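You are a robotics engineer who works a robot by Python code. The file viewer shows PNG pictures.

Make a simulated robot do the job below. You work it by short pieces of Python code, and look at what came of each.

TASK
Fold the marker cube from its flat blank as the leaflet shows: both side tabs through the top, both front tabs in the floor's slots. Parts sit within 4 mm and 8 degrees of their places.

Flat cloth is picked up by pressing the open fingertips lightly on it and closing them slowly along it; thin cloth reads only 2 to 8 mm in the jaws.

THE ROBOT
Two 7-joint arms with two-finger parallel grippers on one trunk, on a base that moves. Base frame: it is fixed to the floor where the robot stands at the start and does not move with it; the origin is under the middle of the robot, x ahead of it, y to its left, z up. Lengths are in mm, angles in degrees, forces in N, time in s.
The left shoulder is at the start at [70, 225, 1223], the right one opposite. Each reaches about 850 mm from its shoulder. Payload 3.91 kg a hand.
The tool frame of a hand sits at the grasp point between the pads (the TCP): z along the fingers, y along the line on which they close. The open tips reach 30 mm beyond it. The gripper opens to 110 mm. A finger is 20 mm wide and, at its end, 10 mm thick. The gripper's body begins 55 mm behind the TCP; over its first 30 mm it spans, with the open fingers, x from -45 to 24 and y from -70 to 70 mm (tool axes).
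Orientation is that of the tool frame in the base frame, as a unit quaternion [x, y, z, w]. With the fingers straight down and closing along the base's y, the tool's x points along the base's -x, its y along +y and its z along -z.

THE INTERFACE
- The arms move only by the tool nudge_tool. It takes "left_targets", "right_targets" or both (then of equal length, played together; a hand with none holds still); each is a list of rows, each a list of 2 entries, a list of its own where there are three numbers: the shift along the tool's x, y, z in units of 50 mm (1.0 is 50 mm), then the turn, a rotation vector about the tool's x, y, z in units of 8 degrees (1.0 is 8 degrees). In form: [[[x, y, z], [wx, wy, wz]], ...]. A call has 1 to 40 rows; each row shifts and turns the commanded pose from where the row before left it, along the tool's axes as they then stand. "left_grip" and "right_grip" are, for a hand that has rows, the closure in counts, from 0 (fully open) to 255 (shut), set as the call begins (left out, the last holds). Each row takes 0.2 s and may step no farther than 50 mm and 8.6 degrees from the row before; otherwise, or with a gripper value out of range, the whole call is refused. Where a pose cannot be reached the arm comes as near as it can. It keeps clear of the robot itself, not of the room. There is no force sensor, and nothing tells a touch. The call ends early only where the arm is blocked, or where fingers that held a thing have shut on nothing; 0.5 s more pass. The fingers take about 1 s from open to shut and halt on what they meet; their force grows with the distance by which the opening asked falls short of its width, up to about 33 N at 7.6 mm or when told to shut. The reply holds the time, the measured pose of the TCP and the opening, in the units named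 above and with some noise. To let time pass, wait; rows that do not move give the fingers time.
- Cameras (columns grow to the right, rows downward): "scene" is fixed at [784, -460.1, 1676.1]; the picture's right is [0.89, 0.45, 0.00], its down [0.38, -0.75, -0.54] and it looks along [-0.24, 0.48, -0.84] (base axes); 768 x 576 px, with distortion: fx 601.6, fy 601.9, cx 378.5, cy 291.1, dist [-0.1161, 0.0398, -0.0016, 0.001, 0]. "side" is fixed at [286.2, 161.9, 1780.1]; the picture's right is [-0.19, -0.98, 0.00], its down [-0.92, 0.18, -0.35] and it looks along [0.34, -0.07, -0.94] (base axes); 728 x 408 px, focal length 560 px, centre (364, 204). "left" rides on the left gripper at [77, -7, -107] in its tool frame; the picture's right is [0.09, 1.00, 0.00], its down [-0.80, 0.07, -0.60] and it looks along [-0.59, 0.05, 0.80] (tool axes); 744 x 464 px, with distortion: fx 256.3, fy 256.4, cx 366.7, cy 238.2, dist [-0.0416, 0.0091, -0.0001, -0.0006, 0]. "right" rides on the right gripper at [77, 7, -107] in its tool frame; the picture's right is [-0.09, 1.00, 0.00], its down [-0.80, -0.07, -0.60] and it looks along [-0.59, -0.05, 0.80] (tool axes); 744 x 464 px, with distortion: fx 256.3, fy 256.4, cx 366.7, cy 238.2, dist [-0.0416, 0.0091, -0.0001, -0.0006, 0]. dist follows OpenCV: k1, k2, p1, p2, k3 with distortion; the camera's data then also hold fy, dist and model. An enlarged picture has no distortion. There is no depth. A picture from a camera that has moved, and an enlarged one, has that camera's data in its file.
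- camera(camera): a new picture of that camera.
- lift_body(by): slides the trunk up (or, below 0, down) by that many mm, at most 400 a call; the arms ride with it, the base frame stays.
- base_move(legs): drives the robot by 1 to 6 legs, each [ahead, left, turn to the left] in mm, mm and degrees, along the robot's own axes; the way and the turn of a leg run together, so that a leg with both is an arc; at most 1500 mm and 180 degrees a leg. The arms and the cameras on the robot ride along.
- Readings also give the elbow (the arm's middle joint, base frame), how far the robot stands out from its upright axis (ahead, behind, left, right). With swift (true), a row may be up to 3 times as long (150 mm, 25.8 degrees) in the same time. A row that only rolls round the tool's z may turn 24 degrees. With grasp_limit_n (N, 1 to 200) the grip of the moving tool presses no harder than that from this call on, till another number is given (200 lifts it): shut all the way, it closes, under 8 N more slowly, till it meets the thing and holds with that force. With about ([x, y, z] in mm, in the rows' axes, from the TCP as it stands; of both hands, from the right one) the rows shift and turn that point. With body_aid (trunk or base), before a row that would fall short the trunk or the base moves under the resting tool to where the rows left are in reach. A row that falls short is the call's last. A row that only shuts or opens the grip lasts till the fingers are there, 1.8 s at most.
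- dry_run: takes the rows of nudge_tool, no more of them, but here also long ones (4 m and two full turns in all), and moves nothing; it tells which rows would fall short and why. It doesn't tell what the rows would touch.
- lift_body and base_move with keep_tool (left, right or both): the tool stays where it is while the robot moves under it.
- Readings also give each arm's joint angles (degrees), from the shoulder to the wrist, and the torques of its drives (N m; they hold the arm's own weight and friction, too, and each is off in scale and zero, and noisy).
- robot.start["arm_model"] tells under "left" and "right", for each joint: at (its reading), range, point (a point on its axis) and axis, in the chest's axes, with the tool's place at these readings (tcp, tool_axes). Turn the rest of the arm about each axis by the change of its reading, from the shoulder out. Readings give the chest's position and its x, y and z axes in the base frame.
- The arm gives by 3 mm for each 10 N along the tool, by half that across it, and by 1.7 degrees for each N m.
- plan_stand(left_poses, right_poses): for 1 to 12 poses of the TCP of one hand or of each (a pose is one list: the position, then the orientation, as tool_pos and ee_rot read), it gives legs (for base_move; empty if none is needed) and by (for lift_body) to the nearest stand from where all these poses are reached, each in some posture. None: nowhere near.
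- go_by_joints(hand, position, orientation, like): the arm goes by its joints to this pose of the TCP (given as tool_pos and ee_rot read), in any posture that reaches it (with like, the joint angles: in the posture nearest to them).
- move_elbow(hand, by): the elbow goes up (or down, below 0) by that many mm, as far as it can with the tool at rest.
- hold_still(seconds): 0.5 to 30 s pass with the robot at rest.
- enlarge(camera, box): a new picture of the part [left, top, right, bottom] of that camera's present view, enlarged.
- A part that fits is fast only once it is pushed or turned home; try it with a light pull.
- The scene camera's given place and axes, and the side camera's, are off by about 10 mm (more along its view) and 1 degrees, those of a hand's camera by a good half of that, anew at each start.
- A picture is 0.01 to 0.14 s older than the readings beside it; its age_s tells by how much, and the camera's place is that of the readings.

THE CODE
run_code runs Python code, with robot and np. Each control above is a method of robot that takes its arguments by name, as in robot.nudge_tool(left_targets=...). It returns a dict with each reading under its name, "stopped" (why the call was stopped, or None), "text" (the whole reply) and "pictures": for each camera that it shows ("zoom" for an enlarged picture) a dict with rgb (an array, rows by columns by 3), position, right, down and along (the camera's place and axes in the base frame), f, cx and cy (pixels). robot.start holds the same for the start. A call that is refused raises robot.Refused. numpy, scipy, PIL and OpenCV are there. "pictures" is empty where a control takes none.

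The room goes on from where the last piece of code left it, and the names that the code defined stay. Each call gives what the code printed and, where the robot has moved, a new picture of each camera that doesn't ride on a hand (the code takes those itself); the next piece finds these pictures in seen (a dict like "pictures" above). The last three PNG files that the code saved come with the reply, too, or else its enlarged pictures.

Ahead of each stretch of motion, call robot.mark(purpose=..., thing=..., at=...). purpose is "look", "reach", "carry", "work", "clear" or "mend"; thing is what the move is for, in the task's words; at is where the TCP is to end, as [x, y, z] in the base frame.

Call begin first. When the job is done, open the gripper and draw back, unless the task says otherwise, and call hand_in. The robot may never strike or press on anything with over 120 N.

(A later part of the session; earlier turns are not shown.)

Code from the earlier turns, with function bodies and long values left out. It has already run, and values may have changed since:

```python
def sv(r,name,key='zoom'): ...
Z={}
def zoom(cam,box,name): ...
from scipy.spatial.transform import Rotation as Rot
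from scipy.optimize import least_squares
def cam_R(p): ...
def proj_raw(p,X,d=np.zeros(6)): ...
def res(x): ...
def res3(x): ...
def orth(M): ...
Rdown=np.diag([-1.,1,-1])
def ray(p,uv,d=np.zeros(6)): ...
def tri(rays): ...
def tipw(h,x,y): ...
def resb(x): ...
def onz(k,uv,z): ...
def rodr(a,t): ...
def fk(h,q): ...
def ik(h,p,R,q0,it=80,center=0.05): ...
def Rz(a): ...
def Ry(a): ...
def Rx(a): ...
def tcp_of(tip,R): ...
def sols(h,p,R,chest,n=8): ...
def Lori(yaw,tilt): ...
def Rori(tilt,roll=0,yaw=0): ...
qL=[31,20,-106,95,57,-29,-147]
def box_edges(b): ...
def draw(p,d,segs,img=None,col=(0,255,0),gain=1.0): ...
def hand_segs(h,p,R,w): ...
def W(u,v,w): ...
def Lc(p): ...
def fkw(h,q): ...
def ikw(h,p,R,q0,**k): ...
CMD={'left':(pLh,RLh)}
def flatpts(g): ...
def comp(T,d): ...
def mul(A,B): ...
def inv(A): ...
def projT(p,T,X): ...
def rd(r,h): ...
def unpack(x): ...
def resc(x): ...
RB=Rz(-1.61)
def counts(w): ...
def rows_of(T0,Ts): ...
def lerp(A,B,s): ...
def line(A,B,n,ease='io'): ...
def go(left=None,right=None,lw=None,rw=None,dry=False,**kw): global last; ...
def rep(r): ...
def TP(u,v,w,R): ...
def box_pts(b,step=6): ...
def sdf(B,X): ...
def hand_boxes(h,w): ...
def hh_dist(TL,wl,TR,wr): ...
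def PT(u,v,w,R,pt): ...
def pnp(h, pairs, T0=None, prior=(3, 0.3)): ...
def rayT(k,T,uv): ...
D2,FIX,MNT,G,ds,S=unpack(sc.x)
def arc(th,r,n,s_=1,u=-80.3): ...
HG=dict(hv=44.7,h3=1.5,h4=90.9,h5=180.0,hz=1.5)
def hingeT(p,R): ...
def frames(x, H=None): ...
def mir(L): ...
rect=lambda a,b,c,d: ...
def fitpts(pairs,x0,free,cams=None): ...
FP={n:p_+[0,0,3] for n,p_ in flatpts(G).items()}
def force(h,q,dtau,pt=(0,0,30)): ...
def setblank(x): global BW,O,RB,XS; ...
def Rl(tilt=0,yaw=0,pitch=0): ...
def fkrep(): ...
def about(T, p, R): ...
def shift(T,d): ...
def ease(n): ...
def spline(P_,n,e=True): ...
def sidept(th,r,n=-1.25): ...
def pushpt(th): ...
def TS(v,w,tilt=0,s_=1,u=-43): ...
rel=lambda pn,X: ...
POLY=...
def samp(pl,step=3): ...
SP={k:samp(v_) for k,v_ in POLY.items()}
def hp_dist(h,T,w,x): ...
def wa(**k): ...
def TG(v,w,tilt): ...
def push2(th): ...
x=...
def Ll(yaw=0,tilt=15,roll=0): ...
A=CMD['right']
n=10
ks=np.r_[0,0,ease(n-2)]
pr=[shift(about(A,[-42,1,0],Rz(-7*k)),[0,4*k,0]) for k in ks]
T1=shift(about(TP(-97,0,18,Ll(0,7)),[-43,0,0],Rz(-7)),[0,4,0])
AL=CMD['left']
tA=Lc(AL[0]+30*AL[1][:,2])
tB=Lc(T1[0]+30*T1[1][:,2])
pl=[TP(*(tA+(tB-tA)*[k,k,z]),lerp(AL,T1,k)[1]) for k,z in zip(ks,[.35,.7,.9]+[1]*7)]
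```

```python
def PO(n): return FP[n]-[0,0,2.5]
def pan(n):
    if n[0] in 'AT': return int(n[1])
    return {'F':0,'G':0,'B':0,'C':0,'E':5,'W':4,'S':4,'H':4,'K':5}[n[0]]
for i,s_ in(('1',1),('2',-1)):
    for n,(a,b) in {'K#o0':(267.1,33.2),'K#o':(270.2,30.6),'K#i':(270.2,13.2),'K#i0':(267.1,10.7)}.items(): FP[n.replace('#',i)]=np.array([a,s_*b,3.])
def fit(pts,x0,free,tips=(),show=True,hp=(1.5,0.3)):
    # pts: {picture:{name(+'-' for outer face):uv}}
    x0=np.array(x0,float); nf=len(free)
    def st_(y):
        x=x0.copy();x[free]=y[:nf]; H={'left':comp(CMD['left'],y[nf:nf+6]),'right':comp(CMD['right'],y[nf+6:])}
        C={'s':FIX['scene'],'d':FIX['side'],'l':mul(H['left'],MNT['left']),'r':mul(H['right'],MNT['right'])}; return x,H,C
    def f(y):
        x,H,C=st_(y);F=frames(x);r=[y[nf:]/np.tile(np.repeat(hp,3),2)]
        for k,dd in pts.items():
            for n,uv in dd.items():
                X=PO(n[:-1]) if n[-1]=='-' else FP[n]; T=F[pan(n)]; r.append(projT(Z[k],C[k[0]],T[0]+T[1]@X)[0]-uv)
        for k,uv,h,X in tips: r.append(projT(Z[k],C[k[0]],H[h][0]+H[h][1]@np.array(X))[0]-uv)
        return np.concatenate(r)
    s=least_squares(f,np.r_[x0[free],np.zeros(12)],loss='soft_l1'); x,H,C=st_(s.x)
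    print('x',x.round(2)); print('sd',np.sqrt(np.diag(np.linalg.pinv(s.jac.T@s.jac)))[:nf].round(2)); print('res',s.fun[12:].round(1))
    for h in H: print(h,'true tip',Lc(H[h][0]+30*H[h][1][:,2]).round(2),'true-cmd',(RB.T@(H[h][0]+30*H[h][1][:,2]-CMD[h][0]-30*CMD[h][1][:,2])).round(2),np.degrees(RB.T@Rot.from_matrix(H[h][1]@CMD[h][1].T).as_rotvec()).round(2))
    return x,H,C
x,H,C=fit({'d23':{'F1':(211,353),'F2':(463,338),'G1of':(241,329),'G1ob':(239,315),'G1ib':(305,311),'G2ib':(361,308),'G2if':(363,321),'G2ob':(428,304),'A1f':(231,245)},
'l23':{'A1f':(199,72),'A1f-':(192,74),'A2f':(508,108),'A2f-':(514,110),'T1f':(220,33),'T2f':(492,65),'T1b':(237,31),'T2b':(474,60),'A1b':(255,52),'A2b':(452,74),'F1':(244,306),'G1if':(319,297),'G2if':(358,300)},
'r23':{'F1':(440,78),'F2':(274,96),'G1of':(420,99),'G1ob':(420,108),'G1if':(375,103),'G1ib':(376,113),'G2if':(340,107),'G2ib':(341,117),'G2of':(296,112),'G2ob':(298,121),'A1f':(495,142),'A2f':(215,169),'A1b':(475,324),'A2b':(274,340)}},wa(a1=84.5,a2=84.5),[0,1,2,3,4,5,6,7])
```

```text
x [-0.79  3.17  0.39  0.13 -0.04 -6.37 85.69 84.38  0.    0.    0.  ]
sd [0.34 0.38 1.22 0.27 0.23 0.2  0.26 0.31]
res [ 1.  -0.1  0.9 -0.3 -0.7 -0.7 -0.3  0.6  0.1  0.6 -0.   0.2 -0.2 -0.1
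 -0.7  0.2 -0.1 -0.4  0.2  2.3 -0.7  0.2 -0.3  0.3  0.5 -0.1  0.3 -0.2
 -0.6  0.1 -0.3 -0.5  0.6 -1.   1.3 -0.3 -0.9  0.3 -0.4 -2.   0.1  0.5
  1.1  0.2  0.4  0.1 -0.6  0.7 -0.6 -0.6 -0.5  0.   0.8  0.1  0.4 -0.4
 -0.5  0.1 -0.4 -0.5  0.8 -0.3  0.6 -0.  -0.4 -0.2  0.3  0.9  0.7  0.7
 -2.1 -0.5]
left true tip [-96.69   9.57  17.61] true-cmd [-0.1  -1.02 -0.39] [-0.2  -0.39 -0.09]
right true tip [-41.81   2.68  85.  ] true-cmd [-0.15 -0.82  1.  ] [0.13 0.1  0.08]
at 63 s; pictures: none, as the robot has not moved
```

```python
x[2:5]=0; setblank(x)
OFL=np.array([0,-1.0,-0.4])
T2=TP(*(np.array([-64,0,10.4])-OFL),Ll(0,7,0.2))
AL=CMD['left']; tA=Lc(AL[0]+30*AL[1][:,2]); tB=Lc(T2[0]+30*T2[1][:,2]); print(tA,tB)
ks=[0,0,.01,.03,.07,.13,.25,.45,.68,.86,.96,1,1]; zs=[0,0,0,.02,.05,.1,.17,.28,.45,.63,.8,.93,1]
pl=[TP(*(tA+(tB-tA)*[k,k,z]),lerp(AL,T2,k)[1]) for k,z in zip(ks,zs)]
d=go(left=pl,dry=True);print(d,hp_dist('left',T2,110,XS))
if d.startswith('every'):
    robot.mark(purpose='reach',thing='both sides, from the front',at=T2[0].round().tolist())
    r=go(left=pl,lw=110); fkrep()
    zoom('right',[230,60,520,240],'r24')
    zoom('left',[100,0,660,340],'l24')
    zoom('side',[430,185,560,265],'d24')
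```

```text
[-97.13206994   0.34662287  18.        ] [-64.    1.   10.8]
every row is in reach {0: '8.0tip+', 1: '8.3tip-', 2: '5.9tip+', 3: '65.1tip+', 4: '153.8tip+', 5: '242.4tip+', 'tab': 0.2}
left tip [-64.4   1.7  10.7] err [-0.3  0.7  0. ] [-0.   0.2  0.1] w 109.9 q [4.8, 1.1, -85.3, 77.0, 74.7, -8.4, -165.6] tau [2.97, -7.5, 0.63, 7.49, 0.53, 0.98, -0.1]
right tip [-41.8  -0.6  84.4] err [-0.  -0.3  0.4] [ 0.2 -0.  -0.2] w 109.9 q [100.6, 30.9, -111.3, 106.1, -72.2, 4.2, 173.0] tau [11.91, 0.1, 10.07, -1.19, -0.13, 0.08, -0.08]
t 67.4 chest [139.4, -1.4, 1223.1]
left fk [-66.4   1.8  11.5] cmd [-64.    1.   10.8]
right fk [-42.2  -1.4  85.3] cmd [-41.7  -0.3  84. ]
r24 2.49 times; it has an f, cx and cy of its own (462, 744, 3) 637.9 349.6 457.1
l24 1.27 times; it has an f, cx and cy of its own (462, 744, 3) 324.4 353.2 316.7
d24 5.10 times; it has an f, cx and cy of its own (408, 728, 3) 2858.5 -304.1 96.9
at 67 s; pictures: scene, side, r24.png, l24.png, d24.png
```

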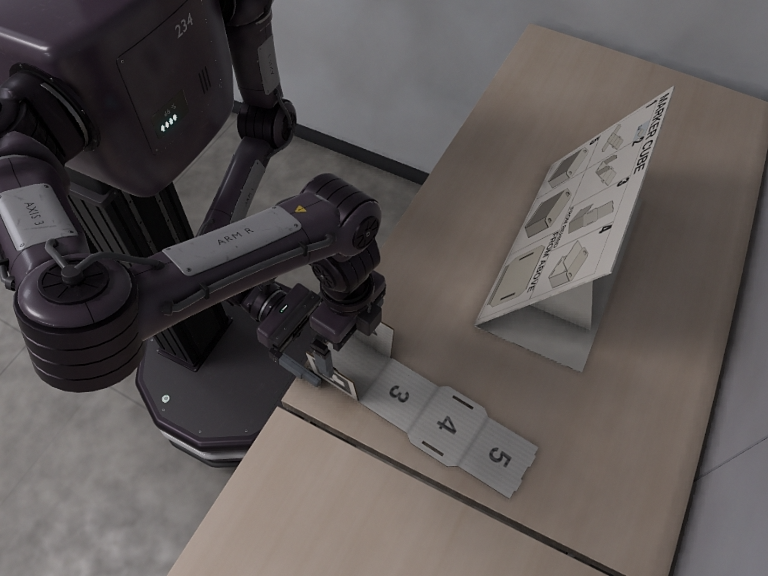

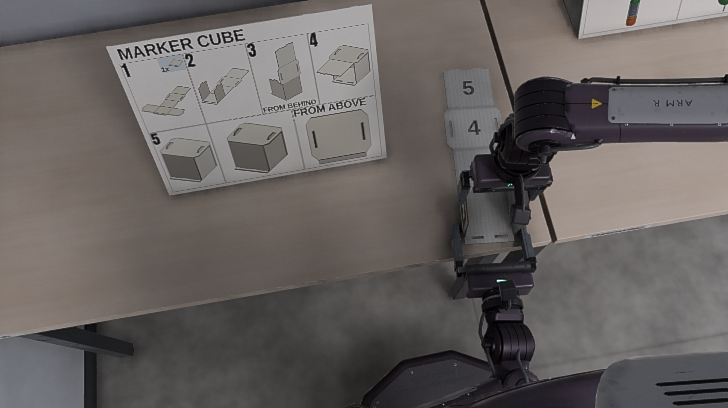

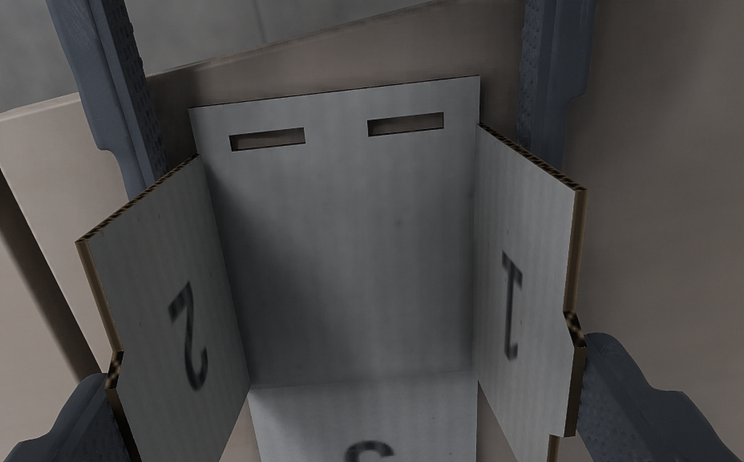

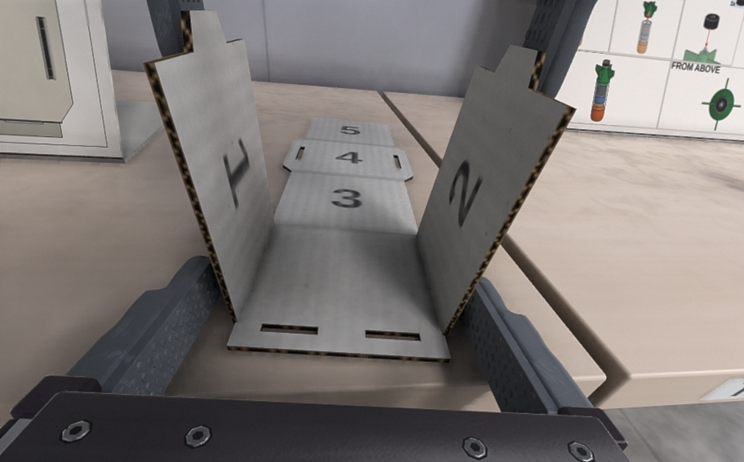

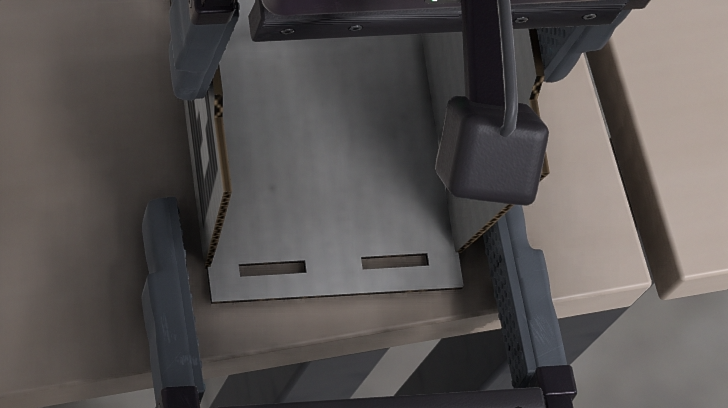

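```python
x,H,C=fit({'d24':{'F1':(211,302),'F2':(463,287),'G1of':(241,278),'G1ob':(239,264),'G1ib':(305,260),'G1if':(307,273),'G2ib':(361,257),'G2if':(363,270),'G2ob':(428,253),'G2of':(430,266),'A1f':(231,194)},
'l24':{'A1f':(154,61),'A1f-':(143,63),'A2f':(566,107),'A2f-':(576,110),'T1f':(189,10),'T2f':(539,52),'T1b':(216,11),'T2b':(511,46),'A1b':(244,39),'A2b':(477,66),'F1':(226,346),'F2':(450,358),'G1if':(318,334),'G2if':(364,337),'G1of':(259,331),'G2of':(421,340)},
'r24':{'F1':(480,76),'F2':(188,108),'G1of':(444,112),'G1ob':(444,129),'G1if':(367,120),'G1ib':(368,137),'G2if':(304,127),'G2ib':(306,144),'G2of':(229,135),'G2ob':(231,152),'A1f':(574,189),'A2f':(85,239)}},XS,[0,1,5,6,7])
for y in(-55,55): print(Lc(H['left'][0]+H['left'][1]@[-10,y,30]))
```

```text
x [-0.7   3.    0.    0.    0.   -6.43 85.84 84.1   0.    0.    0.  ]
sd [0.12 0.18 0.16 0.15 0.19]
res [ 1.1 -0.1  1.  -0.3 -0.6 -0.8 -0.2  0.6  0.2  0.6 -0.1  0.2  0.1  0.2
 -0.1 -0.1 -0.5  0.2 -0.6 -0.2  0.  -0.6 -0.2  1.5  0.2 -0.7  1.2  0.5
  0.  -0.3  0.7  0.4 -1.1 -0.3 -0.5 -0.5 -0.  -0.4 -0.1  0.3 -0.4 -0.
 -0.3 -1.7  0.7 -0.  -1.   0.3  0.8  0.3  0.1 -0.4 -0.3  0.9  0.3  0.3
 -0.2  1.1 -0.4 -0.2 -0.2 -0.4  0.1  0.2  0.3 -0.2 -0.4  0.1 -0.4 -0.5
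 -0.   0.3  1.  -0.5  0.2  0.3 -0.2 -0.3]
left true tip [-66.03   0.66  11.18] true-cmd [-2.03 -0.34  0.38] [-0.26  0.02  0.06]
right true tip [-41.91  -1.3   84.62] true-cmd [-0.17 -0.96  0.62] [-0.03 -0.02 -0.03]
[-67.3068089   55.65051763   1.19306422]
[-67.18817409 -54.34935951   1.30688112]
at 67 s; pictures: none, as the robot has not moved
```

```python
setblank(x)
T=shift(CMD['left'],[0.3,-0.7,-0.8])
robot.mark(purpose='work',thing='hold both sides upright',at=T[0].round().tolist())
r=go(left=[T]*5,lw=0,grasp_limit_n=11); fkrep()
zoom('right',[230,60,520,290],'r25')
zoom('left',[200,0,400,125],'l25')
zoom('left',[400,20,600,145],'l26')
```

```text
left tip [-63.4   0.9  11.3] err [0.5 0.3 1.2] [ 0.  -0.2  0.1] w 92.7 q [4.8, 0.7, -85.3, 76.1, 74.7, -7.9, -165.1] tau [2.65, -7.83, 0.26, 6.68, 0.3, 0.76, -0.12]
right tip [-42.   -0.2  84.5] err [-0.1 -0.1  0.5] [ 0.2 -0.  -0.2] w 109.9 q [100.6, 30.9, -111.3, 106.1, -72.2, 4.2, 173.0] tau [12.16, 0.54, 10.17, -1.41, -0.09, 0.05, -0.09]
t 68.9 chest [139.3, -1.2, 1223.1]
left fk [-66.1   0.6  10.3] cmd [-63.8   0.4  10. ]
right fk [-42.4  -1.2  85.3] cmd [-41.9  -0.2  84. ]
r25 1.95 times; it has an f, cx and cy of its own (462, 744, 3) 500.7 354.4 358.8
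l25 3.46 times; it has an f, cx and cy of its own (462, 744, 3) 885.7 611.7 856.2
l26 3.43 times; it has an f, cx and cy of its own (462, 744, 3) 878.3 -104.8 782.9
at 69 s; pictures: scene, side, r25.png, l25.png, l26.png
```

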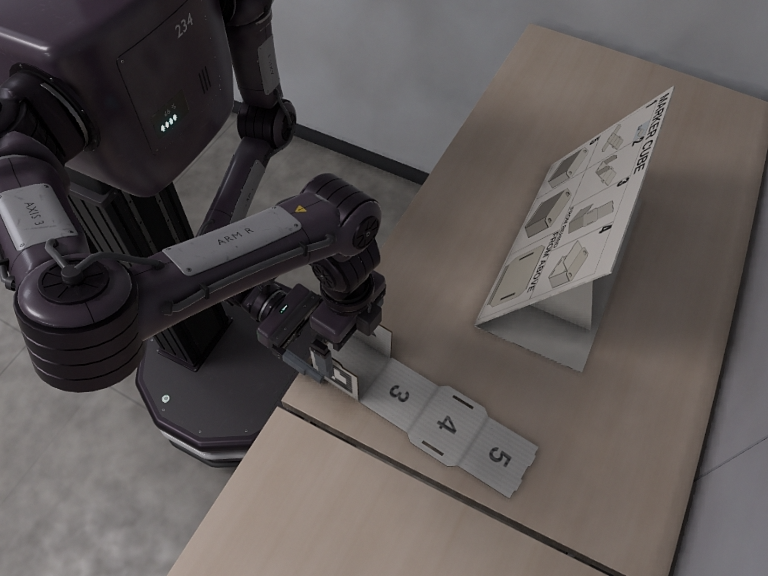

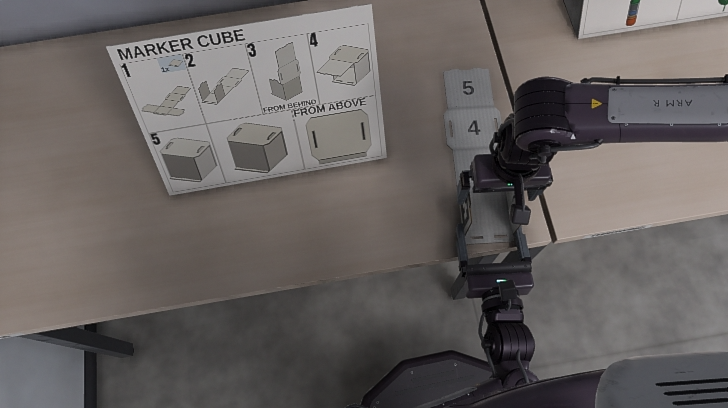

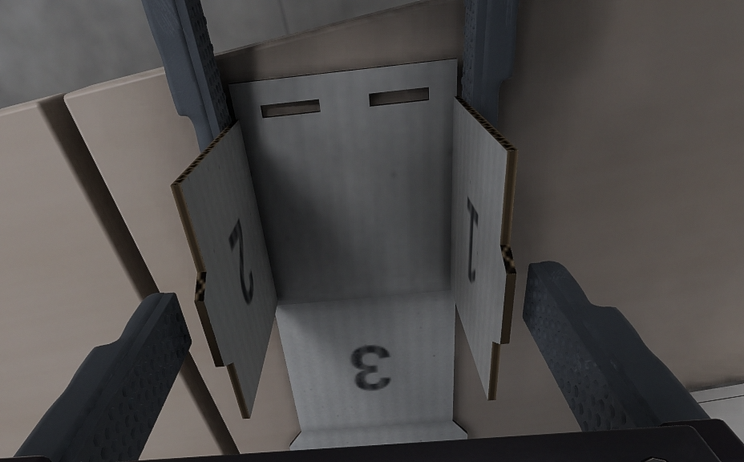

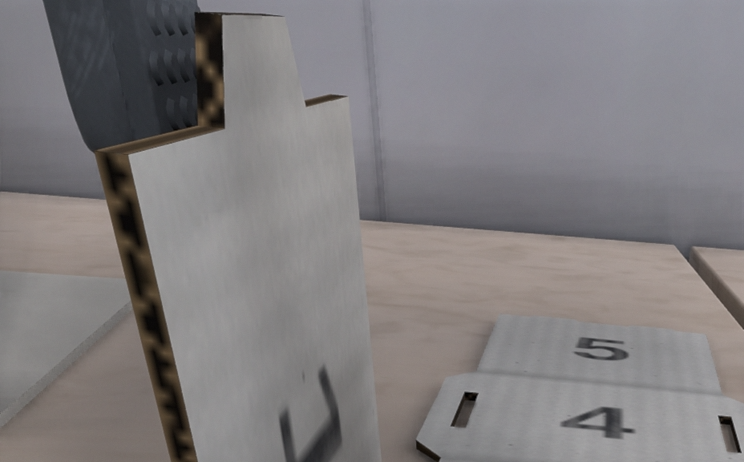

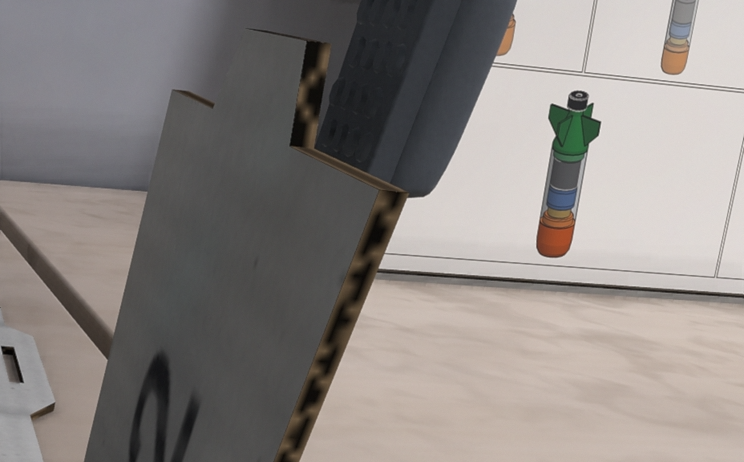

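```python
P25={'l25':{'A1f':(128,153),'A1f-':(95,152),'T1f':(221,15),'T1f-':(194,13),'T1f0':(224,128),'T1b':(285,16),'T1b0':(305,106),'A1b':(348,96)},
'l26':{'A2f':(379,190),'A2f-':(409,193),'T2f':(306,41),'T2f-':(331,43),'T2f0':(290,145),'T2b':(240,29),'T2b0':(213,107),'A2b':(172,90)},
'r25':{'F1':(457,59),'F2':(228,84),'G1of':(429,87),'G1ob':(429,100),'G1if':(369,93),'G1ib':(370,107),'G2if':(319,99),'G2ib':(321,112),'G2of':(260,105),'G2ob':(262,118),'A1f':(508,150),'A2f':(179,182),'A1b':(488,400),'A2b':(250,417),'T1b':(501,343),'T2b':(224,365)}}
x,H,C=fit(P25,XS,[0,1,5,6,7])
zoom('left',[260,200,490,320],'l27')
```

```text
x [ 0.14  3.47  0.    0.    0.   -6.48 89.8  90.31  0.    0.    0.  ]
sd [1.45 1.2  0.23 0.24 0.24]
res [-1.2  1.4  1.9 -0.7  0.3 -0.9  2.9 -1.6 -0.5  0.9 -1.5 -0.2 -0.   1.5
 -0.5  0.3  0.8  0.1 -3.  -0.3  0.2 -0.6 -2.9 -0.2  0.2  1.7  5.5 -0.9
  0.1  2.4  0.3 -0.3  0.8  0.  -0.1  0.4 -0.2 -0.1 -0.1  0.1 -0.3  0.4
 -0.3 -0.6 -0.2 -0.2 -0.6 -0.3  0.1  0.1  0.5 -0.2  0.1 -0.3  1.2  0.4
  0.3  0.  -0.5  0.2 -0.3  0.2 -0.3 -0.1]
left true tip [-64.85   0.87  10.31] true-cmd [-1.04  0.43  0.31] [-0.22 -0.14  0.02]
right true tip [-40.83  -0.66  84.55] true-cmd [ 1.02 -0.48  0.55] [-0.1   0.03  0.  ]
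l27 3.19 times; it has an f, cx and cy of its own (462, 744, 3) 818.6 344.2 160.0
at 69 s; pictures: l27.png
```

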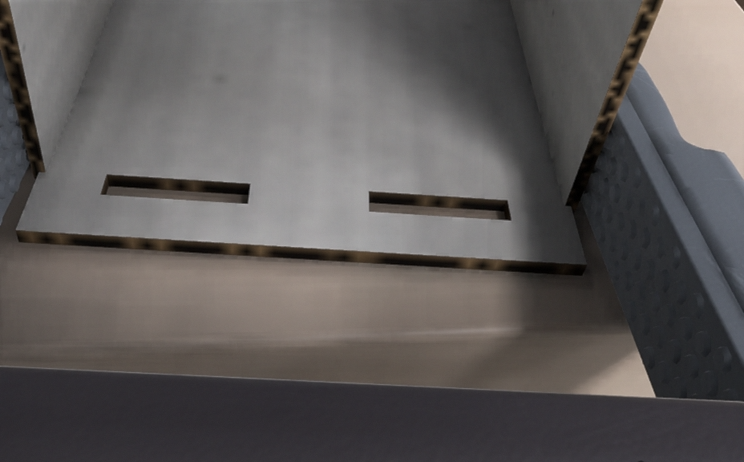

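```python
def PO(n): return FP[n]-[0,0,2.75]
HG['hz']=1.63
P25['l27']={'F1':(15,230),'F2':(587,264),'G1of':(100,195),'G1ob':(107,174),'G1ib':(251,183),'G1if':(248,204),'G2ib':(369,191),'G2if':(369,211),'G2ob':(508,200),'G2of':(512,220)}
x,H,C=fit(P25,XS,[0,1,5,6,7])
zoom('side',[430,185,560,265],'d25');zoom('scene',[385,365,550,505],'s25')
```

```text
x [-0.05  3.8   0.    0.    0.   -6.46 90.01 90.15  0.    0.    0.  ]
sd [1.36 1.16 0.23 0.07 0.07]
res [-0.8  2.  -0.8 -0.5  1.  -0.7  1.1 -1.9 -0.   1.4 -0.9 -0.   0.3  1.8
 -0.3  0.6  0.9  0.3 -0.2  0.3  0.1 -0.8 -0.8 -0.1 -0.1  1.8  5.2 -1.
 -0.5  2.4 -0.4 -0.4  1.  -0.1 -0.2  0.4  0.  -0.1  0.2  0.1 -0.1  0.3
 -0.2 -0.6 -0.1 -0.3 -0.5 -0.3  0.1  0.1  0.5 -0.2 -0.3 -0.6  1.5  0.2
 -0.1  0.1 -0.3  0.6 -0.7  0.2 -0.   0.2 -0.6 -0.9  1.7 -0.5  0.2 -0.7
 -0.5 -0.  -0.6  0.2 -0.2 -0.5  0.3 -0.2  0.8  0.2  0.2 -0.4  0.2  0.1]
left true tip [-64.73   0.92  10.18] true-cmd [-0.92  0.48  0.18] [-0.22 -0.15 -0.01]
right true tip [-40.96  -0.64  84.22] true-cmd [ 0.9  -0.46  0.22] [0.07 0.07 0.04]
d25 5.10 times; it has an f, cx and cy of its own (408, 728, 3) 2858.5 -304.1 96.9
s25 3.97 times; it has an f, cx and cy of its own (576, 768, 3) 2386.5 22.7 -293.9
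at 69 s; pictures: d25.png, s25.png
```

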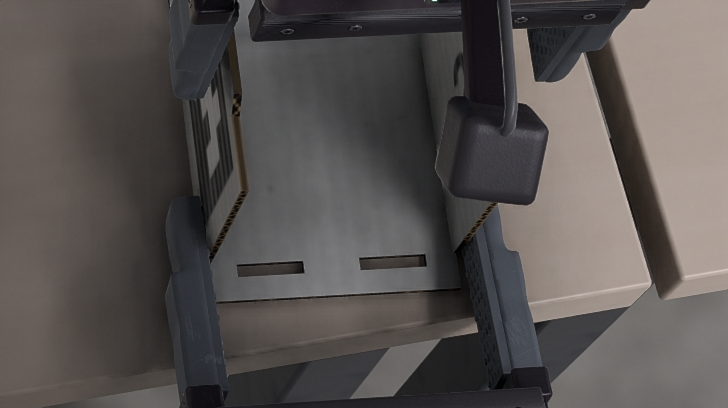

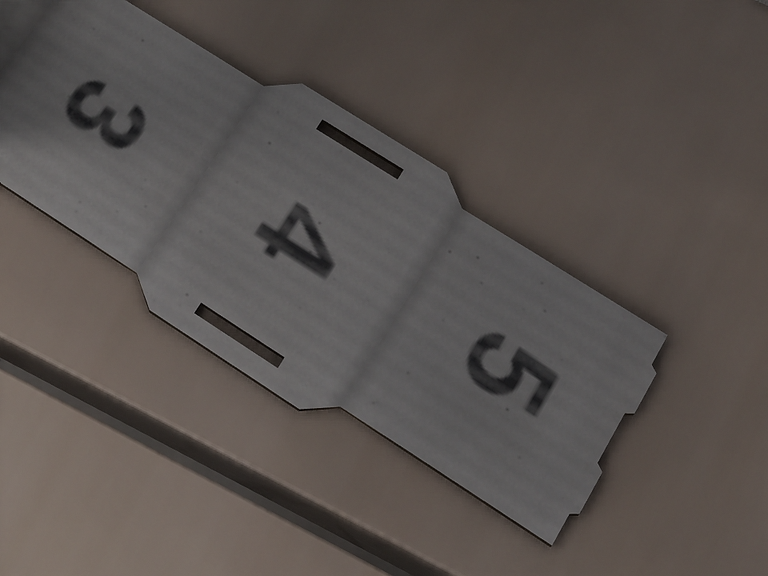

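```python
P25['d25']={'G1of':(238,278),'G1ob':(237,264),'G1ib':(303,261),'G1if':(305,274),'G2ib':(359,257),'G2if':(361,270),'G2ob':(426,254),'G2of':(428,266),'F2':(461,287),'A1f':(248,192)}
P25['s25']={'E1':(668,334),'E2':(552,544),'W1a':(302,83),'W1b':(446,172),'W2a':(150,310),'W2b':(301,409),'S1ao':(322,120),'S2bo':(279,368)}
x,H,C=fit(P25,x,[0,1,5,6,7]); setblank(x); HL=H['left']
OFR=np.array([-0.6,-0.7,1.3])
A=CMD['right']; tA=Lc(A[0]+30*A[1][:,2]); tB=np.array([78,0,0])-OFR
a=spline([tA,[-5,0.3,82],[45,0.7,52],[73,0.7,16],tB],12)
p1=[TP(*t,lerp(A,(A[0],Rl()),k)[1]) for t,k in zip(a,ease(12))]
pr=[about(shift(p1[-1],[0,0,0.6]),np.array([1.3,0,1.63])-OFR,Ry(-47*k)) for k in ease(12)]
print(go(right=p1+pr,dry=True))
for T_ in p1[1::2]: print(hp_dist('right',shift(T_,OFR),106,XS))
for T_,k in list(zip(pr,ease(12)))[6:]: print(round(47*k),hp_dist('right',shift(T_,OFR),92,wa(a3=47*k)),hh_dist(CMD['left'],92,T_,92))
```

```text
x [-0.72  3.72  0.    0.    0.   -6.43 90.   90.15  0.    0.    0.  ]
sd [0.1  0.11 0.04 0.07 0.07]
res [-0.8  2.  -0.8 -0.6  1.  -0.8  1.  -1.9 -0.1  1.3 -0.9 -0.   0.3  1.8
 -0.3  0.6  0.9  0.3 -0.2  0.3  0.1 -0.7 -0.8 -0.  -0.1  1.8  5.2 -1.
 -0.5  2.4 -0.4 -0.4  1.  -0.1 -0.2  0.4  0.  -0.2  0.2  0.1 -0.1  0.3
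 -0.2 -0.6 -0.1 -0.3 -0.5 -0.3  0.1  0.1  0.5 -0.1 -0.4 -0.6  1.4  0.2
 -0.1  0.1 -0.3  0.6 -0.7  0.2 -0.1  0.2 -0.6 -0.9  1.8 -0.5  0.2 -0.7
 -0.5 -0.  -0.6  0.2 -0.2 -0.5  0.3 -0.2  0.8  0.2  0.2 -0.3  0.2  0.1
  0.4 -0.4 -0.2  1.   0.2 -0.  -0.1 -0.4  0.1  0.6 -0.1  0.3 -0.5 -0.4
 -0.6  0.2  1.   0.1  0.4  0.7 -0.9  0.8  0.8 -0.4  0.2  1.   1.4  0.8
  0.9 -0.1 -0.1 -0.2  1.  -0.5 -0.9 -0.3]
left true tip [-65.39   0.76  10.18] true-cmd [-1.58  0.32  0.18] [-0.22 -0.15  0.02]
right true tip [-41.6   -0.78  84.21] true-cmd [ 0.25 -0.6   0.21] [0.06 0.07 0.06]
every row is in reach
{0: '82.4tip+', 1: '6.0tip+', 2: '8.5tip-', 3: '85.2tip+', 4: '138.3tip+', 5: '216.3tip+', 'tab': 84.6}
{0: '80.3tip+', 1: '6.8tip+', 2: '7.7tip-', 3: '80.2tip+', 4: '115.4tip+', 5: '189.6tip+', 'tab': 82.5}
{0: '64.6tip-', 1: '21.9fin+', 2: '21.6fin-', 3: '61.0tip+', 4: '77.5tip+', 5: '149.6tip+', 'tab': 63.2}
{0: '59.4tip-', 1: '48.2body', 2: '48.1body', 3: '33.4tip+', 4: '38.7tip+', 5: '113.0tip+', 'tab': 35.2}
{0: '63.6tip-', 1: '49.9cam', 2: '50.7body', 3: '10.0tip+', 4: '11.4tip+', 5: '94.3tip+', 'tab': 9.9}
{0: '66.0tip+', 1: '41.6cam', 2: '49.6cam', 3: '5.9tip-', 4: '6.2tip-', 5: '91.0tip+', 'tab': -0.5}
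30 {0: '65.4tip+', 1: '12.4body', 2: '12.4body', 3: '-1.1tip-', 4: '1.6tip-', 5: '90.7tip+', 'tab': 33.2} (83.3, 'Lfin-', 'Rcam')
35 {0: '65.4tip+', 1: '10.9body', 2: '10.9body', 3: '-1.1tip-', 4: '1.6tip-', 5: '90.7tip+', 'tab': 38.8} (70.8, 'Lcam', 'Rcam')
40 {0: '65.4tip+', 1: '7.1car+', 2: '7.1car-', 3: '-1.1tip-', 4: '1.6tip-', 5: '90.7tip+', 'tab': 43.4} (60.3, 'Lcam', 'Rcam')
44 {0: '65.4tip+', 1: '5.2fin+', 2: '5.2fin-', 3: '-1.1tip+', 4: '1.6tip+', 5: '90.7tip+', 'tab': 46.6} (53.9, 'Lcam', 'Rcam')
46 {0: '65.4tip+', 1: '2.7fin+', 2: '2.8fin-', 3: '-1.1tip+', 4: '1.6tip+', 5: '90.7tip+', 'tab': 48.6} (49.9, 'Lbody', 'Rcam')
47 {0: '65.4tip+', 1: '1.9fin+', 2: '2.1fin-', 3: '-1.1tip-', 4: '1.6tip-', 5: '90.7tip+', 'tab': 49.2} (47.9, 'Lbody', 'Rcam')
at 69 s; pictures: scene, side
```

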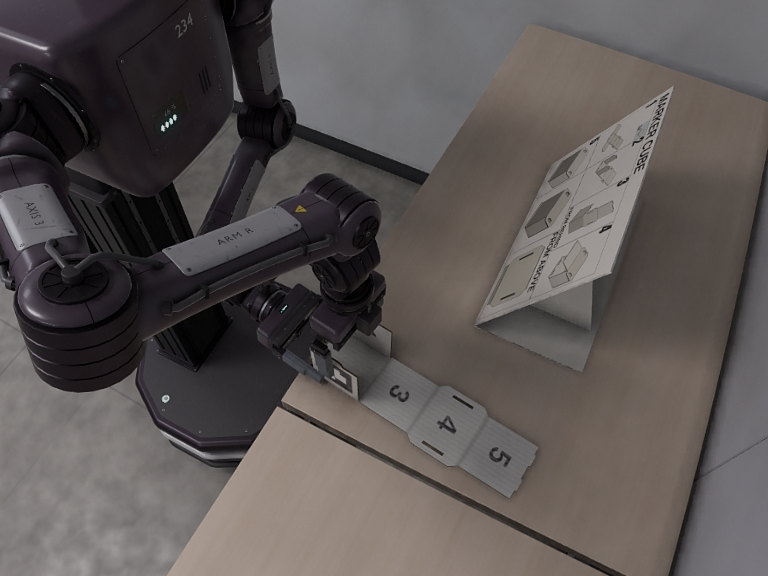

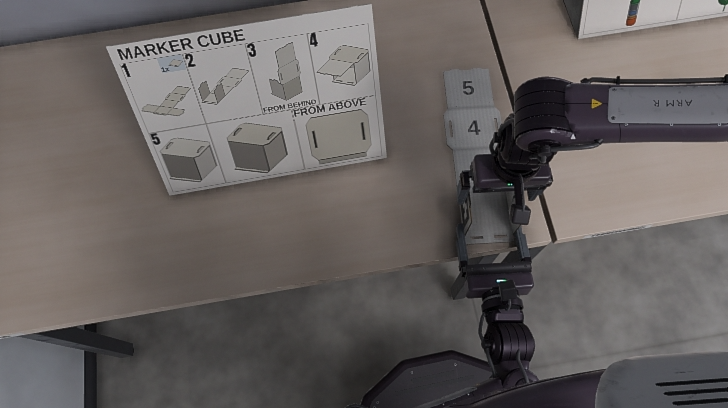

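```python
tB=np.array([77.8,0.7,-1.2])
a=spline([tA,[-5,0.3,82],[45,0.7,52],[73,0.7,16],tB],12)
p1=[TP(*t,lerp(A,(A[0],Rl()),k)[1]) for t,k in zip(a,ease(12))]
robot.mark(purpose='reach',thing='back panel (3)',at=p1[-1][0].round().tolist())
r=go(right=p1,rw=105); fkrep()
zoom('right',[170,50,570,300],'r28')
zoom('left',[270,110,490,240],'l28')
```

```text
left tip [-63.    0.2  11.6] err [0.8 0.4 1.5] [-0.1 -0.2 -0.1] w 92.0 q [4.8, 0.8, -85.3, 76.4, 74.7, -8.0, -165.2] tau [3.61, -7.48, 0.78, 7.33, 0.42, 1.01, -0.07]
right tip [78.9 -1.5 -0.2] err [ 0.7 -2.4  1. ] [ 0.1 -0.1 -0. ] w 103.9 q [90.3, 17.7, -117.8, 69.0, -63.8, 9.7, 151.8] tau [13.91, -0.7, 8.52, -1.43, 0.19, 0.37, -0.01]
t 71.7 chest [138.4, -0.0, 1222.7]
left fk [-66.1   0.   11.2] cmd [-63.7  -0.3  10. ]
right fk [76.6 -0.3  1.1] cmd [77.8  0.7 -1.2]
r28 1.78 times; it has an f, cx and cy of its own (462, 744, 3) 456.7 364.9 348.6
l28 3.32 times; it has an f, cx and cy of its own (462, 744, 3) 851.8 325.8 444.8
at 72 s; pictures: scene, side, r28.png, l28.png
```

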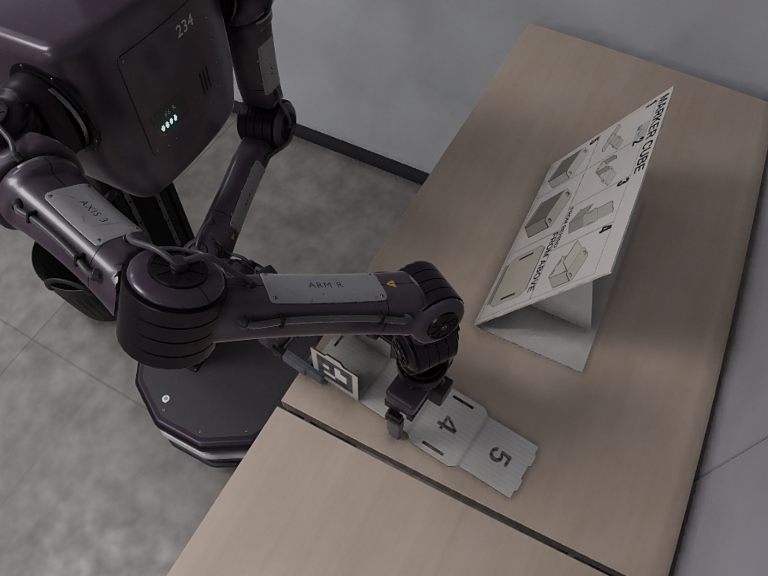

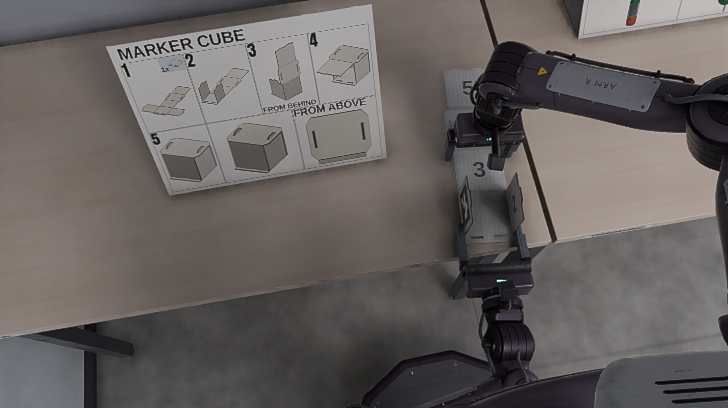

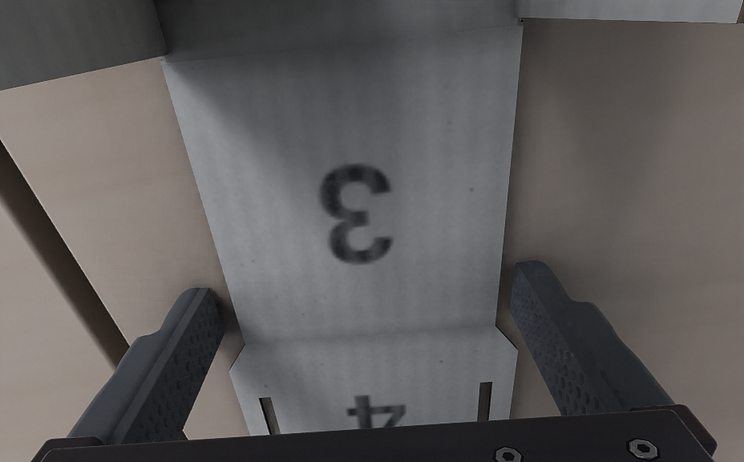

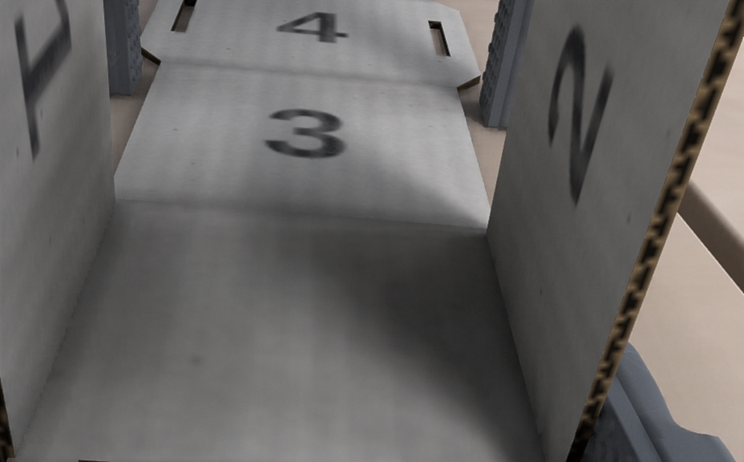

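```python
x_,H,C=fit({'r28':{'B1':(523,21),'B2':(161,62),'H341':(495,326),'H342':(245,344),'W1a':(517,351),'W2a':(229,372),'S1ao':(492,382),'S1ai':(479,383),'S2ao':(258,398),'S2ai':(271,397)},'l28':{'H341':(161,60),'H342':(457,87),'W1a':(141,46),'W2a':(481,75)},'l27':P25['l27']},XS,[8],tips=[('l28',(136,95),'right',(9.6,52,30)),('l28',(485,127),'right',(9.6,-52,30))])
```

```text
x [-0.72  3.72  0.    0.    0.   -6.43 90.   90.15 -0.63  0.    0.  ]
sd [0.39]
res [ 0.2 -0.4 -1.1 -2.4 -1.1  1.4  1.2  2.  -0.1  0.5  0.5  0.3 -0.2 -0.1
  0.4 -0.2  0.8  0.1 -0.3  0.2  2.7  1.1 -0.7 -0.2 -2.  -0.5  0.4  0.9
  0.2 -0.5  0.8 -0.2  0.6 -0.3 -0.   0.3 -0.7  0.4 -0.3 -0.2 -0.  -0.
  0.4  0.4 -0.3 -0.2 -0.4  0.3 -3.2  0.   2.4 -0.8]
left true tip [-65.47   0.03  10.38] true-cmd [-1.76  0.31  0.38] [-0.07  0.08  0.16]
right true tip [75.87 -0.82  0.57] true-cmd [-1.93 -1.52  1.77] [0.14 0.01 0.05]
at 72 s; pictures: none, as the robot has not moved
```

```python
T0=shift(CMD['right'],[1.5,0.7,0.1])
pr=[about(shift(T0,[0,0,0.5]),[2.6,0,0.6],Ry(-45*k)) for k in ease(14)]
d=go(right=[T0]+pr,dry=True);print(d)
robot.mark(purpose='work',thing='fold the back (3) up',at=pr[-1][0].round().tolist())
r=go(right=[T0]*5,rw=0,grasp_limit_n=15)
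if 89<r['right_width']<94:
    r=go(right=pr)
fkrep()
zoom('right',[170,50,570,300],'r29')
zoom('left',[100,0,660,340],'l29')
```

```text
every row is in reach
left tip [-63.    0.2  11.6] err [0.8 0.4 1.5] [-0.1 -0.1 -0. ] w 92.0 q [4.8, 0.8, -85.3, 76.4, 74.6, -8.0, -165.2] tau [3.54, -7.52, 0.8, 7.22, 0.58, 1.05, -0.1]
right tip [80.4 -0.4 -1.5] err [ 0.9 -2.  -0.4] [0.  0.1 0.1] w 92.3 q [90.2, 17.3, -117.9, 68.1, -63.9, 10.1, 151.3] tau [13.65, 0.15, 8.0, -1.55, -0.12, 0.18, -0.13]
t 73.1 chest [138.2, 0.1, 1222.7]
left tip [-65.   -0.2   9.2] err [-1.3  0.2 -0.9] [-0.  -0.2  0.1] w 92.0 q [4.7, 0.8, -85.3, 76.4, 74.8, -8.0, -165.3] tau [4.71, -7.62, 1.42, 6.91, 0.26, 0.8, -0.03]
right tip [59.5 -0.4 55.2] err [ 1.5 -2.   1.1] [ 0.1 -0.3 -0.2] w 92.3 q [78.0, 35.6, -103.9, 109.2, -59.7, -60.4, 161.8] tau [9.63, -0.04, 9.38, 1.97, 0.2, 0.15, 0.01]
t 76.4 chest [137.7, -1.2, 1223.4]
left fk [-66.8   0.4  10.7] cmd [-63.7  -0.3  10. ]
right fk [57.6 -0.1 56. ] cmd [57.7  1.4 54. ]
r29 1.78 times; it has an f, cx and cy of its own (462, 744, 3) 456.7 364.9 348.6
l29 1.27 times; it has an f, cx and cy of its own (462, 744, 3) 324.4 353.2 316.7
at 76 s; pictures: scene, side, r29.png, l29.png
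```

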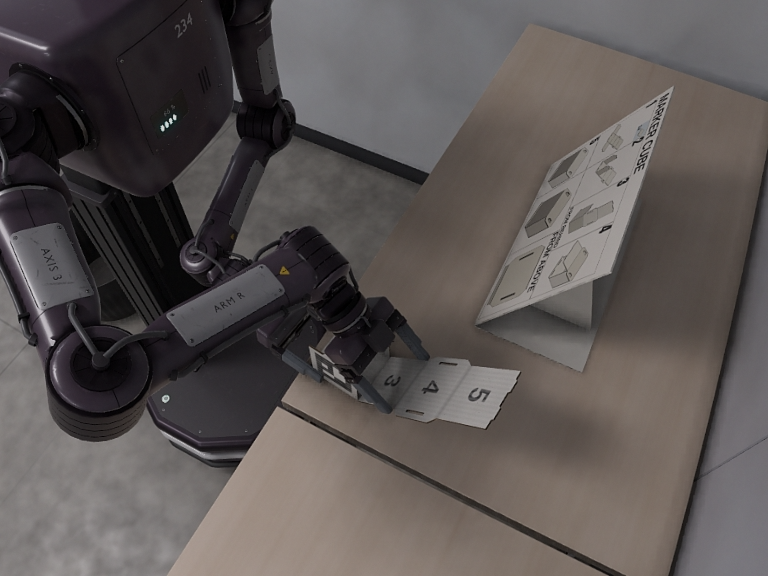

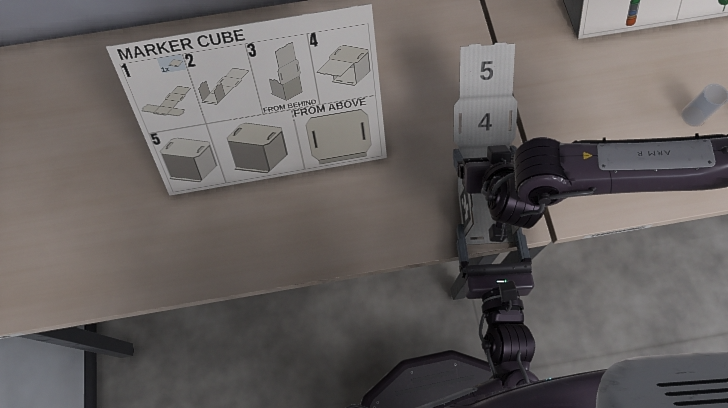

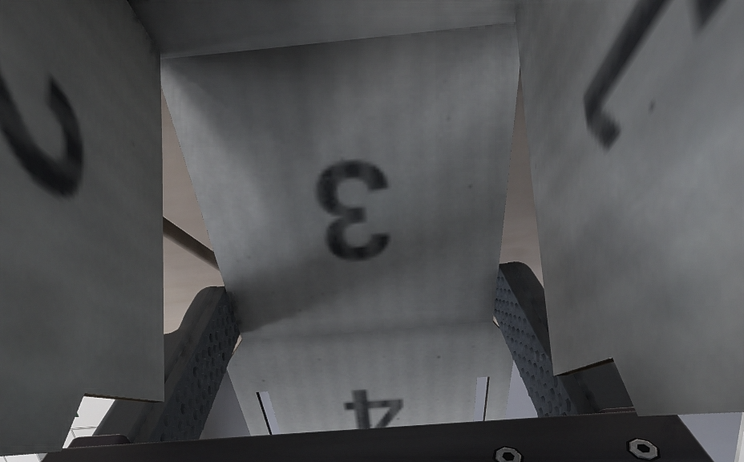

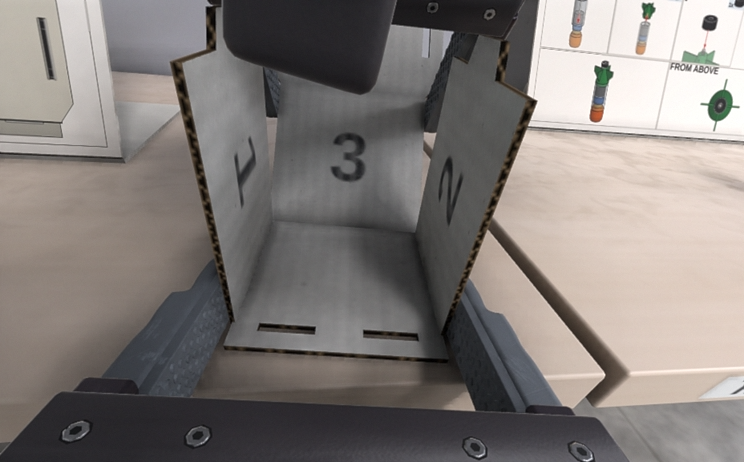

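```python
zoom('scene',[395,340,535,445],'s30');zoom('side',[400,35,600,160],'d30')
```

```text
s30 5.36 times; it has an f, cx and cy of its own (576, 768, 3) 3225.4 -86.2 -262.3
d30 3.26 times; it has an f, cx and cy of its own (408, 728, 3) 1829.4 -79.9 551.6
at 76 s; pictures: s30.png, d30.png
```

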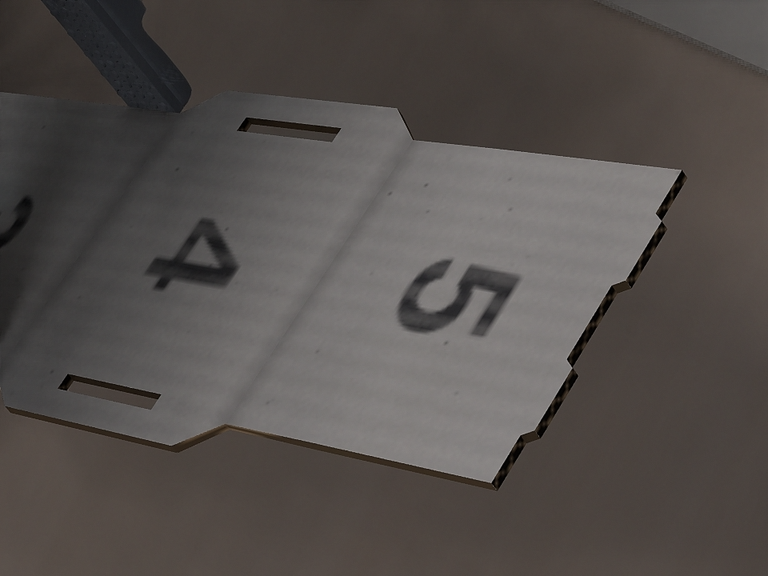

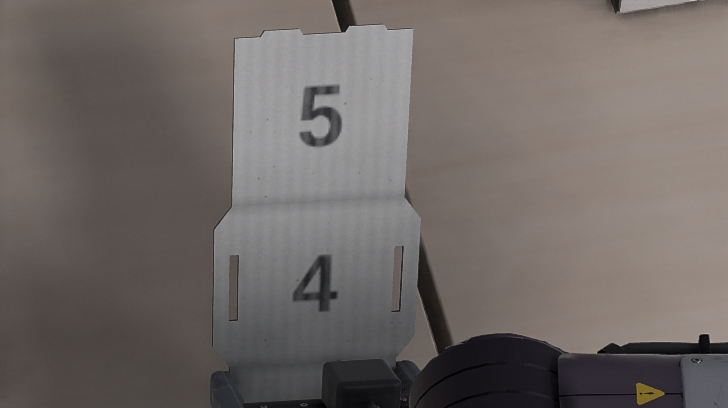

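```python
x_,H,C=fit({'s30':{'E1':(682,170),'E2':(492,484),'H451':(411,140),'H452':(223,425),'W1a':(227,91),'W1b':(397,107),'W2a':(6,406),'W2b':(172,445),'S1ao':(245,118),'S1bo':(342,128),'S2ai':(68,375),'S2bi':(162,394)},'d30':{'E1':(234,39),'E2':(413,28),'H451':(231,208),'H452':(405,197),'W1b':(214,230),'W2b':(421,218),'W1a':(213,346)}},wa(a3=45),[0,1,5,8,9,10])
```

```text
x [ 0.73  2.98  0.    0.    0.   -6.49 90.   90.15 45.19 -1.76 -0.57]
sd [0.3  0.29 0.08 0.28 0.44 0.4 ]
res [-0.3  1.4  0.3 -1.7  0.1 -0.4  1.3 -3.6 -0.4  0.6  0.2  1.5 -0.6  0.4
 -0.   0.1  1.7 -0.2 -1.   0.   0.2 -0.6 -1.3  0.3  0.3 -0.1 -1.   0.4
  1.4 -0.9 -1.  -0.1  0.3 -0.4 -0.2 -0.7  0.2  1. ]
left true tip [-63.71  -0.28  10.  ] true-cmd [-0.  0.  0.] [ 0. -0.  0.]
right true tip [57.68  1.4  53.99] true-cmd [ 0. -0.  0.] [0. 0. 0.]
at 76 s; pictures: none, as the robot has not moved
```

```python
def Rp(psi,tilt=50,pitch=0): return RB@Ry(pitch)@Rz(psi)@Ry(-tilt)@Rdown
OFR=np.array([-0.5,-1.2,1.2])
A=CMD['right']; tA=Lc(A[0]+30*A[1][:,2])
n=17
a=spline([tA,[66,0,73],[95,-18,80],[140,-58,58],[163,-74,28],[167,-70,12]],n)
ks=np.interp(np.arange(1,n+1),[0,4,5,6,13,14,15],[0,0,.03,.11,.9,.975,1])
p1=[A]+[TP(*t,Rp(72*k,45+5*k)) for t,k in zip(a,ks)]
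xr=wa(a3=14,a4=-2.4,a5=-.6)
for T_ in p1[2::2]+[p1[-1]]: print(hp_dist('right',shift(T_,OFR),104,xr),hh_dist(CMD['left'],92,T_,104))
print(max(np.linalg.norm(r_[1])*8 for r_ in rows_of(A,p1)))
SP4=np.r_[samp(POLY[4],1.5)]
def contact(x,R,v,r,w=30):
    # tool pose: front finger's tip at panel-4 coordinate r, tip centre at lateral v, touching the outer face
    F=frames(x); B=hand_boxes('right',w)[:6]; ref=np.array([0,w/2+5,30.])
    lo,hi=-60,0
    for i in range(16):
        m=(lo+hi)/2; T=(F[4][0]+F[4][1]@[r,v,m]-R@ref,R)
        d=min(sdf(B,S_@(M:=mul(inv(T),F[k]))[1].T+M[0]).min() if False else sdf(B,((S_@F[k][1].T+F[k][0])-T[0])@R).min() for k,S_ in((4,SP4),(5,SP[5])))
        if d>1.5: lo=m
        else: hi=m
    return T
seq=[(13,-2.4,72,-36),(20,.4,73,-35),(30,4.5,75,-33),(45,12,78,-31),(70,23,84,-28),(88,30,88,-26),(90,45,90,-25),(90,70,90,-25),(90,90,90,-25)]
pp=[]
for a3,a4,psi,v_ in seq:
    x_=wa(a3=a3,a4=a4);T_=contact(x_,Rp(psi),v_,150);pp.append(T_);print(a3,a4,Lc(T_[0]+30*T_[1][:,2]).round(1),hp_dist('right',T_,30,x_),hp_dist('left',HL,92,x_)[5])
print(go(right=p1+pp,dry=True))
```

```text
{0: '72.6tip-', 1: '12.8fin+', 2: '12.9fin-', 3: '38.8tip-', 4: '47.3tip-', 5: '111.9tip-', 'tab': 54.6} (53.7, 'Lcam', 'Rcam')
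{0: '87.3tip+', 1: '25.9cam', 2: '26.9fin-', 3: '49.1tip+', 4: '51.8tip+', 5: '108.3tip+', 'tab': 67.5} (61.2, 'Lcam', 'Rcam')
{0: '100.9tip+', 1: '36.7car+', 2: '15.1cam', 3: '50.8tip+', 4: '49.4tip-', 5: '87.1tip-', 'tab': 73.3} (81.1, 'Lfin+', 'Rcam')
{0: '100.6cam', 1: '58.0car+', 2: '32.1cam', 3: '44.8tip+', 4: '44.3tip+', 5: '63.4tip-', 'tab': 68.9} (81.5, 'Ltip+', 'Rcam')
{0: '97.9fin+', 1: '97.3fin+', 2: '41.8car+', 3: '30.4tip+', 4: '28.0tip+', 5: '52.1tip-', 'tab': 54.5} (119.5, 'Ltip+', 'Rcam')
{0: '96.5fin+', 1: '127.0fin+', 2: '75.1car+', 3: '15.6tip+', 4: '8.2tip+', 5: '46.9tip-', 'tab': 36.3} (142.5, 'Ltip+', 'Rcar+')
{0: '100.7fin+', 1: '140.9tip+', 2: '97.4fin+', 3: '17.8tip+', 4: '-2.5tip+', 5: '42.1tip-', 'tab': 17.9} (156.2, 'Ltip+', 'Rfin+')
{0: '100.1fin+', 1: '141.4tip+', 2: '99.8fin+', 3: '19.0tip+', 4: '-2.7tip+', 5: '43.5tip-', 'tab': 6.6} (157.7, 'Ltip+', 'Rfin+')
{0: '99.8fin+', 1: '141.2tip+', 2: '99.8fin+', 3: '19.0tip+', 4: '-2.3tip+', 5: '43.9tip-', 'tab': 5.1} (157.7, 'Ltip+', 'Rfin+')
8.145251201997214
13 -2.4 [172.8 -42.2  -5.2] {0: '114.7body', 1: '158.1body', 2: '109.8body', 3: '48.7fin+', 4: '0.3fin+', 5: '21.4fin-', 'tab': -13.3} 239.6tip+
20 0.4 [174.1 -40.8  15. ] {0: '123.2body', 1: '159.2body', 2: '111.6body', 3: '53.0fin+', 4: '0.3fin+', 5: '23.2fin+', 'tab': 6.9} 235.7tip+
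30 4.5 [169.9 -38.2  46.4] {0: '137.2body', 1: '159.9body', 2: '110.5body', 3: '56.4fin+', 4: '0.3fin+', 5: '18.3fin+', 'tab': 38.2} 228.3tip+
45 12 [143.5 -35.2  96.9] {0: '144.3tip+', 1: '138.4tip+', 2: '104.1body', 3: '57.1tip+', 4: '0.3fin+', 5: '9.3fin+', 'tab': 88.7} 212.5tip+
70 23 [ 61.7 -30.1 145.3] {0: '139.1tip+', 1: '97.8tip+', 2: '60.9tip+', 3: '50.9tip+', 4: '0.3fin+', 5: '2.3fin+', 'tab': 137.2} 178.2tip+
88 30 [  5.1 -26.7 147.6] {0: '136.9tip+', 1: '85.6tip+', 2: '44.2tip+', 3: '49.8tip+', 4: '0.5tip+', 5: '11.5fin+', 'tab': 139.4} 150.6tip+
90 45 [-13.  -25.  140.1] {0: '129.5tip-', 1: '79.5tip+', 2: '36.0tip+', 3: '40.2tip-', 4: '0.3tip+', 5: '18.3fin+', 'tab': 132.0} 108.9cam
90 70 [-30.5 -25.  120.9] {0: '110.2tip+', 1: '69.1tip+', 2: '19.1tip+', 3: '22.0tip-', 4: '0.5tip+', 5: '23.2fin+', 'tab': 112.8} 34.0cam
90 90 [-37.6 -25.  100.1] {0: '89.4tip+', 1: '62.7tip+', 2: '3.1tip+', 3: '12.8tip-', 4: '0.2tip+', 5: '23.8tip+', 'tab': 91.9} 10.4cam
every row is in reach
at 76 s; pictures: scene, side
```

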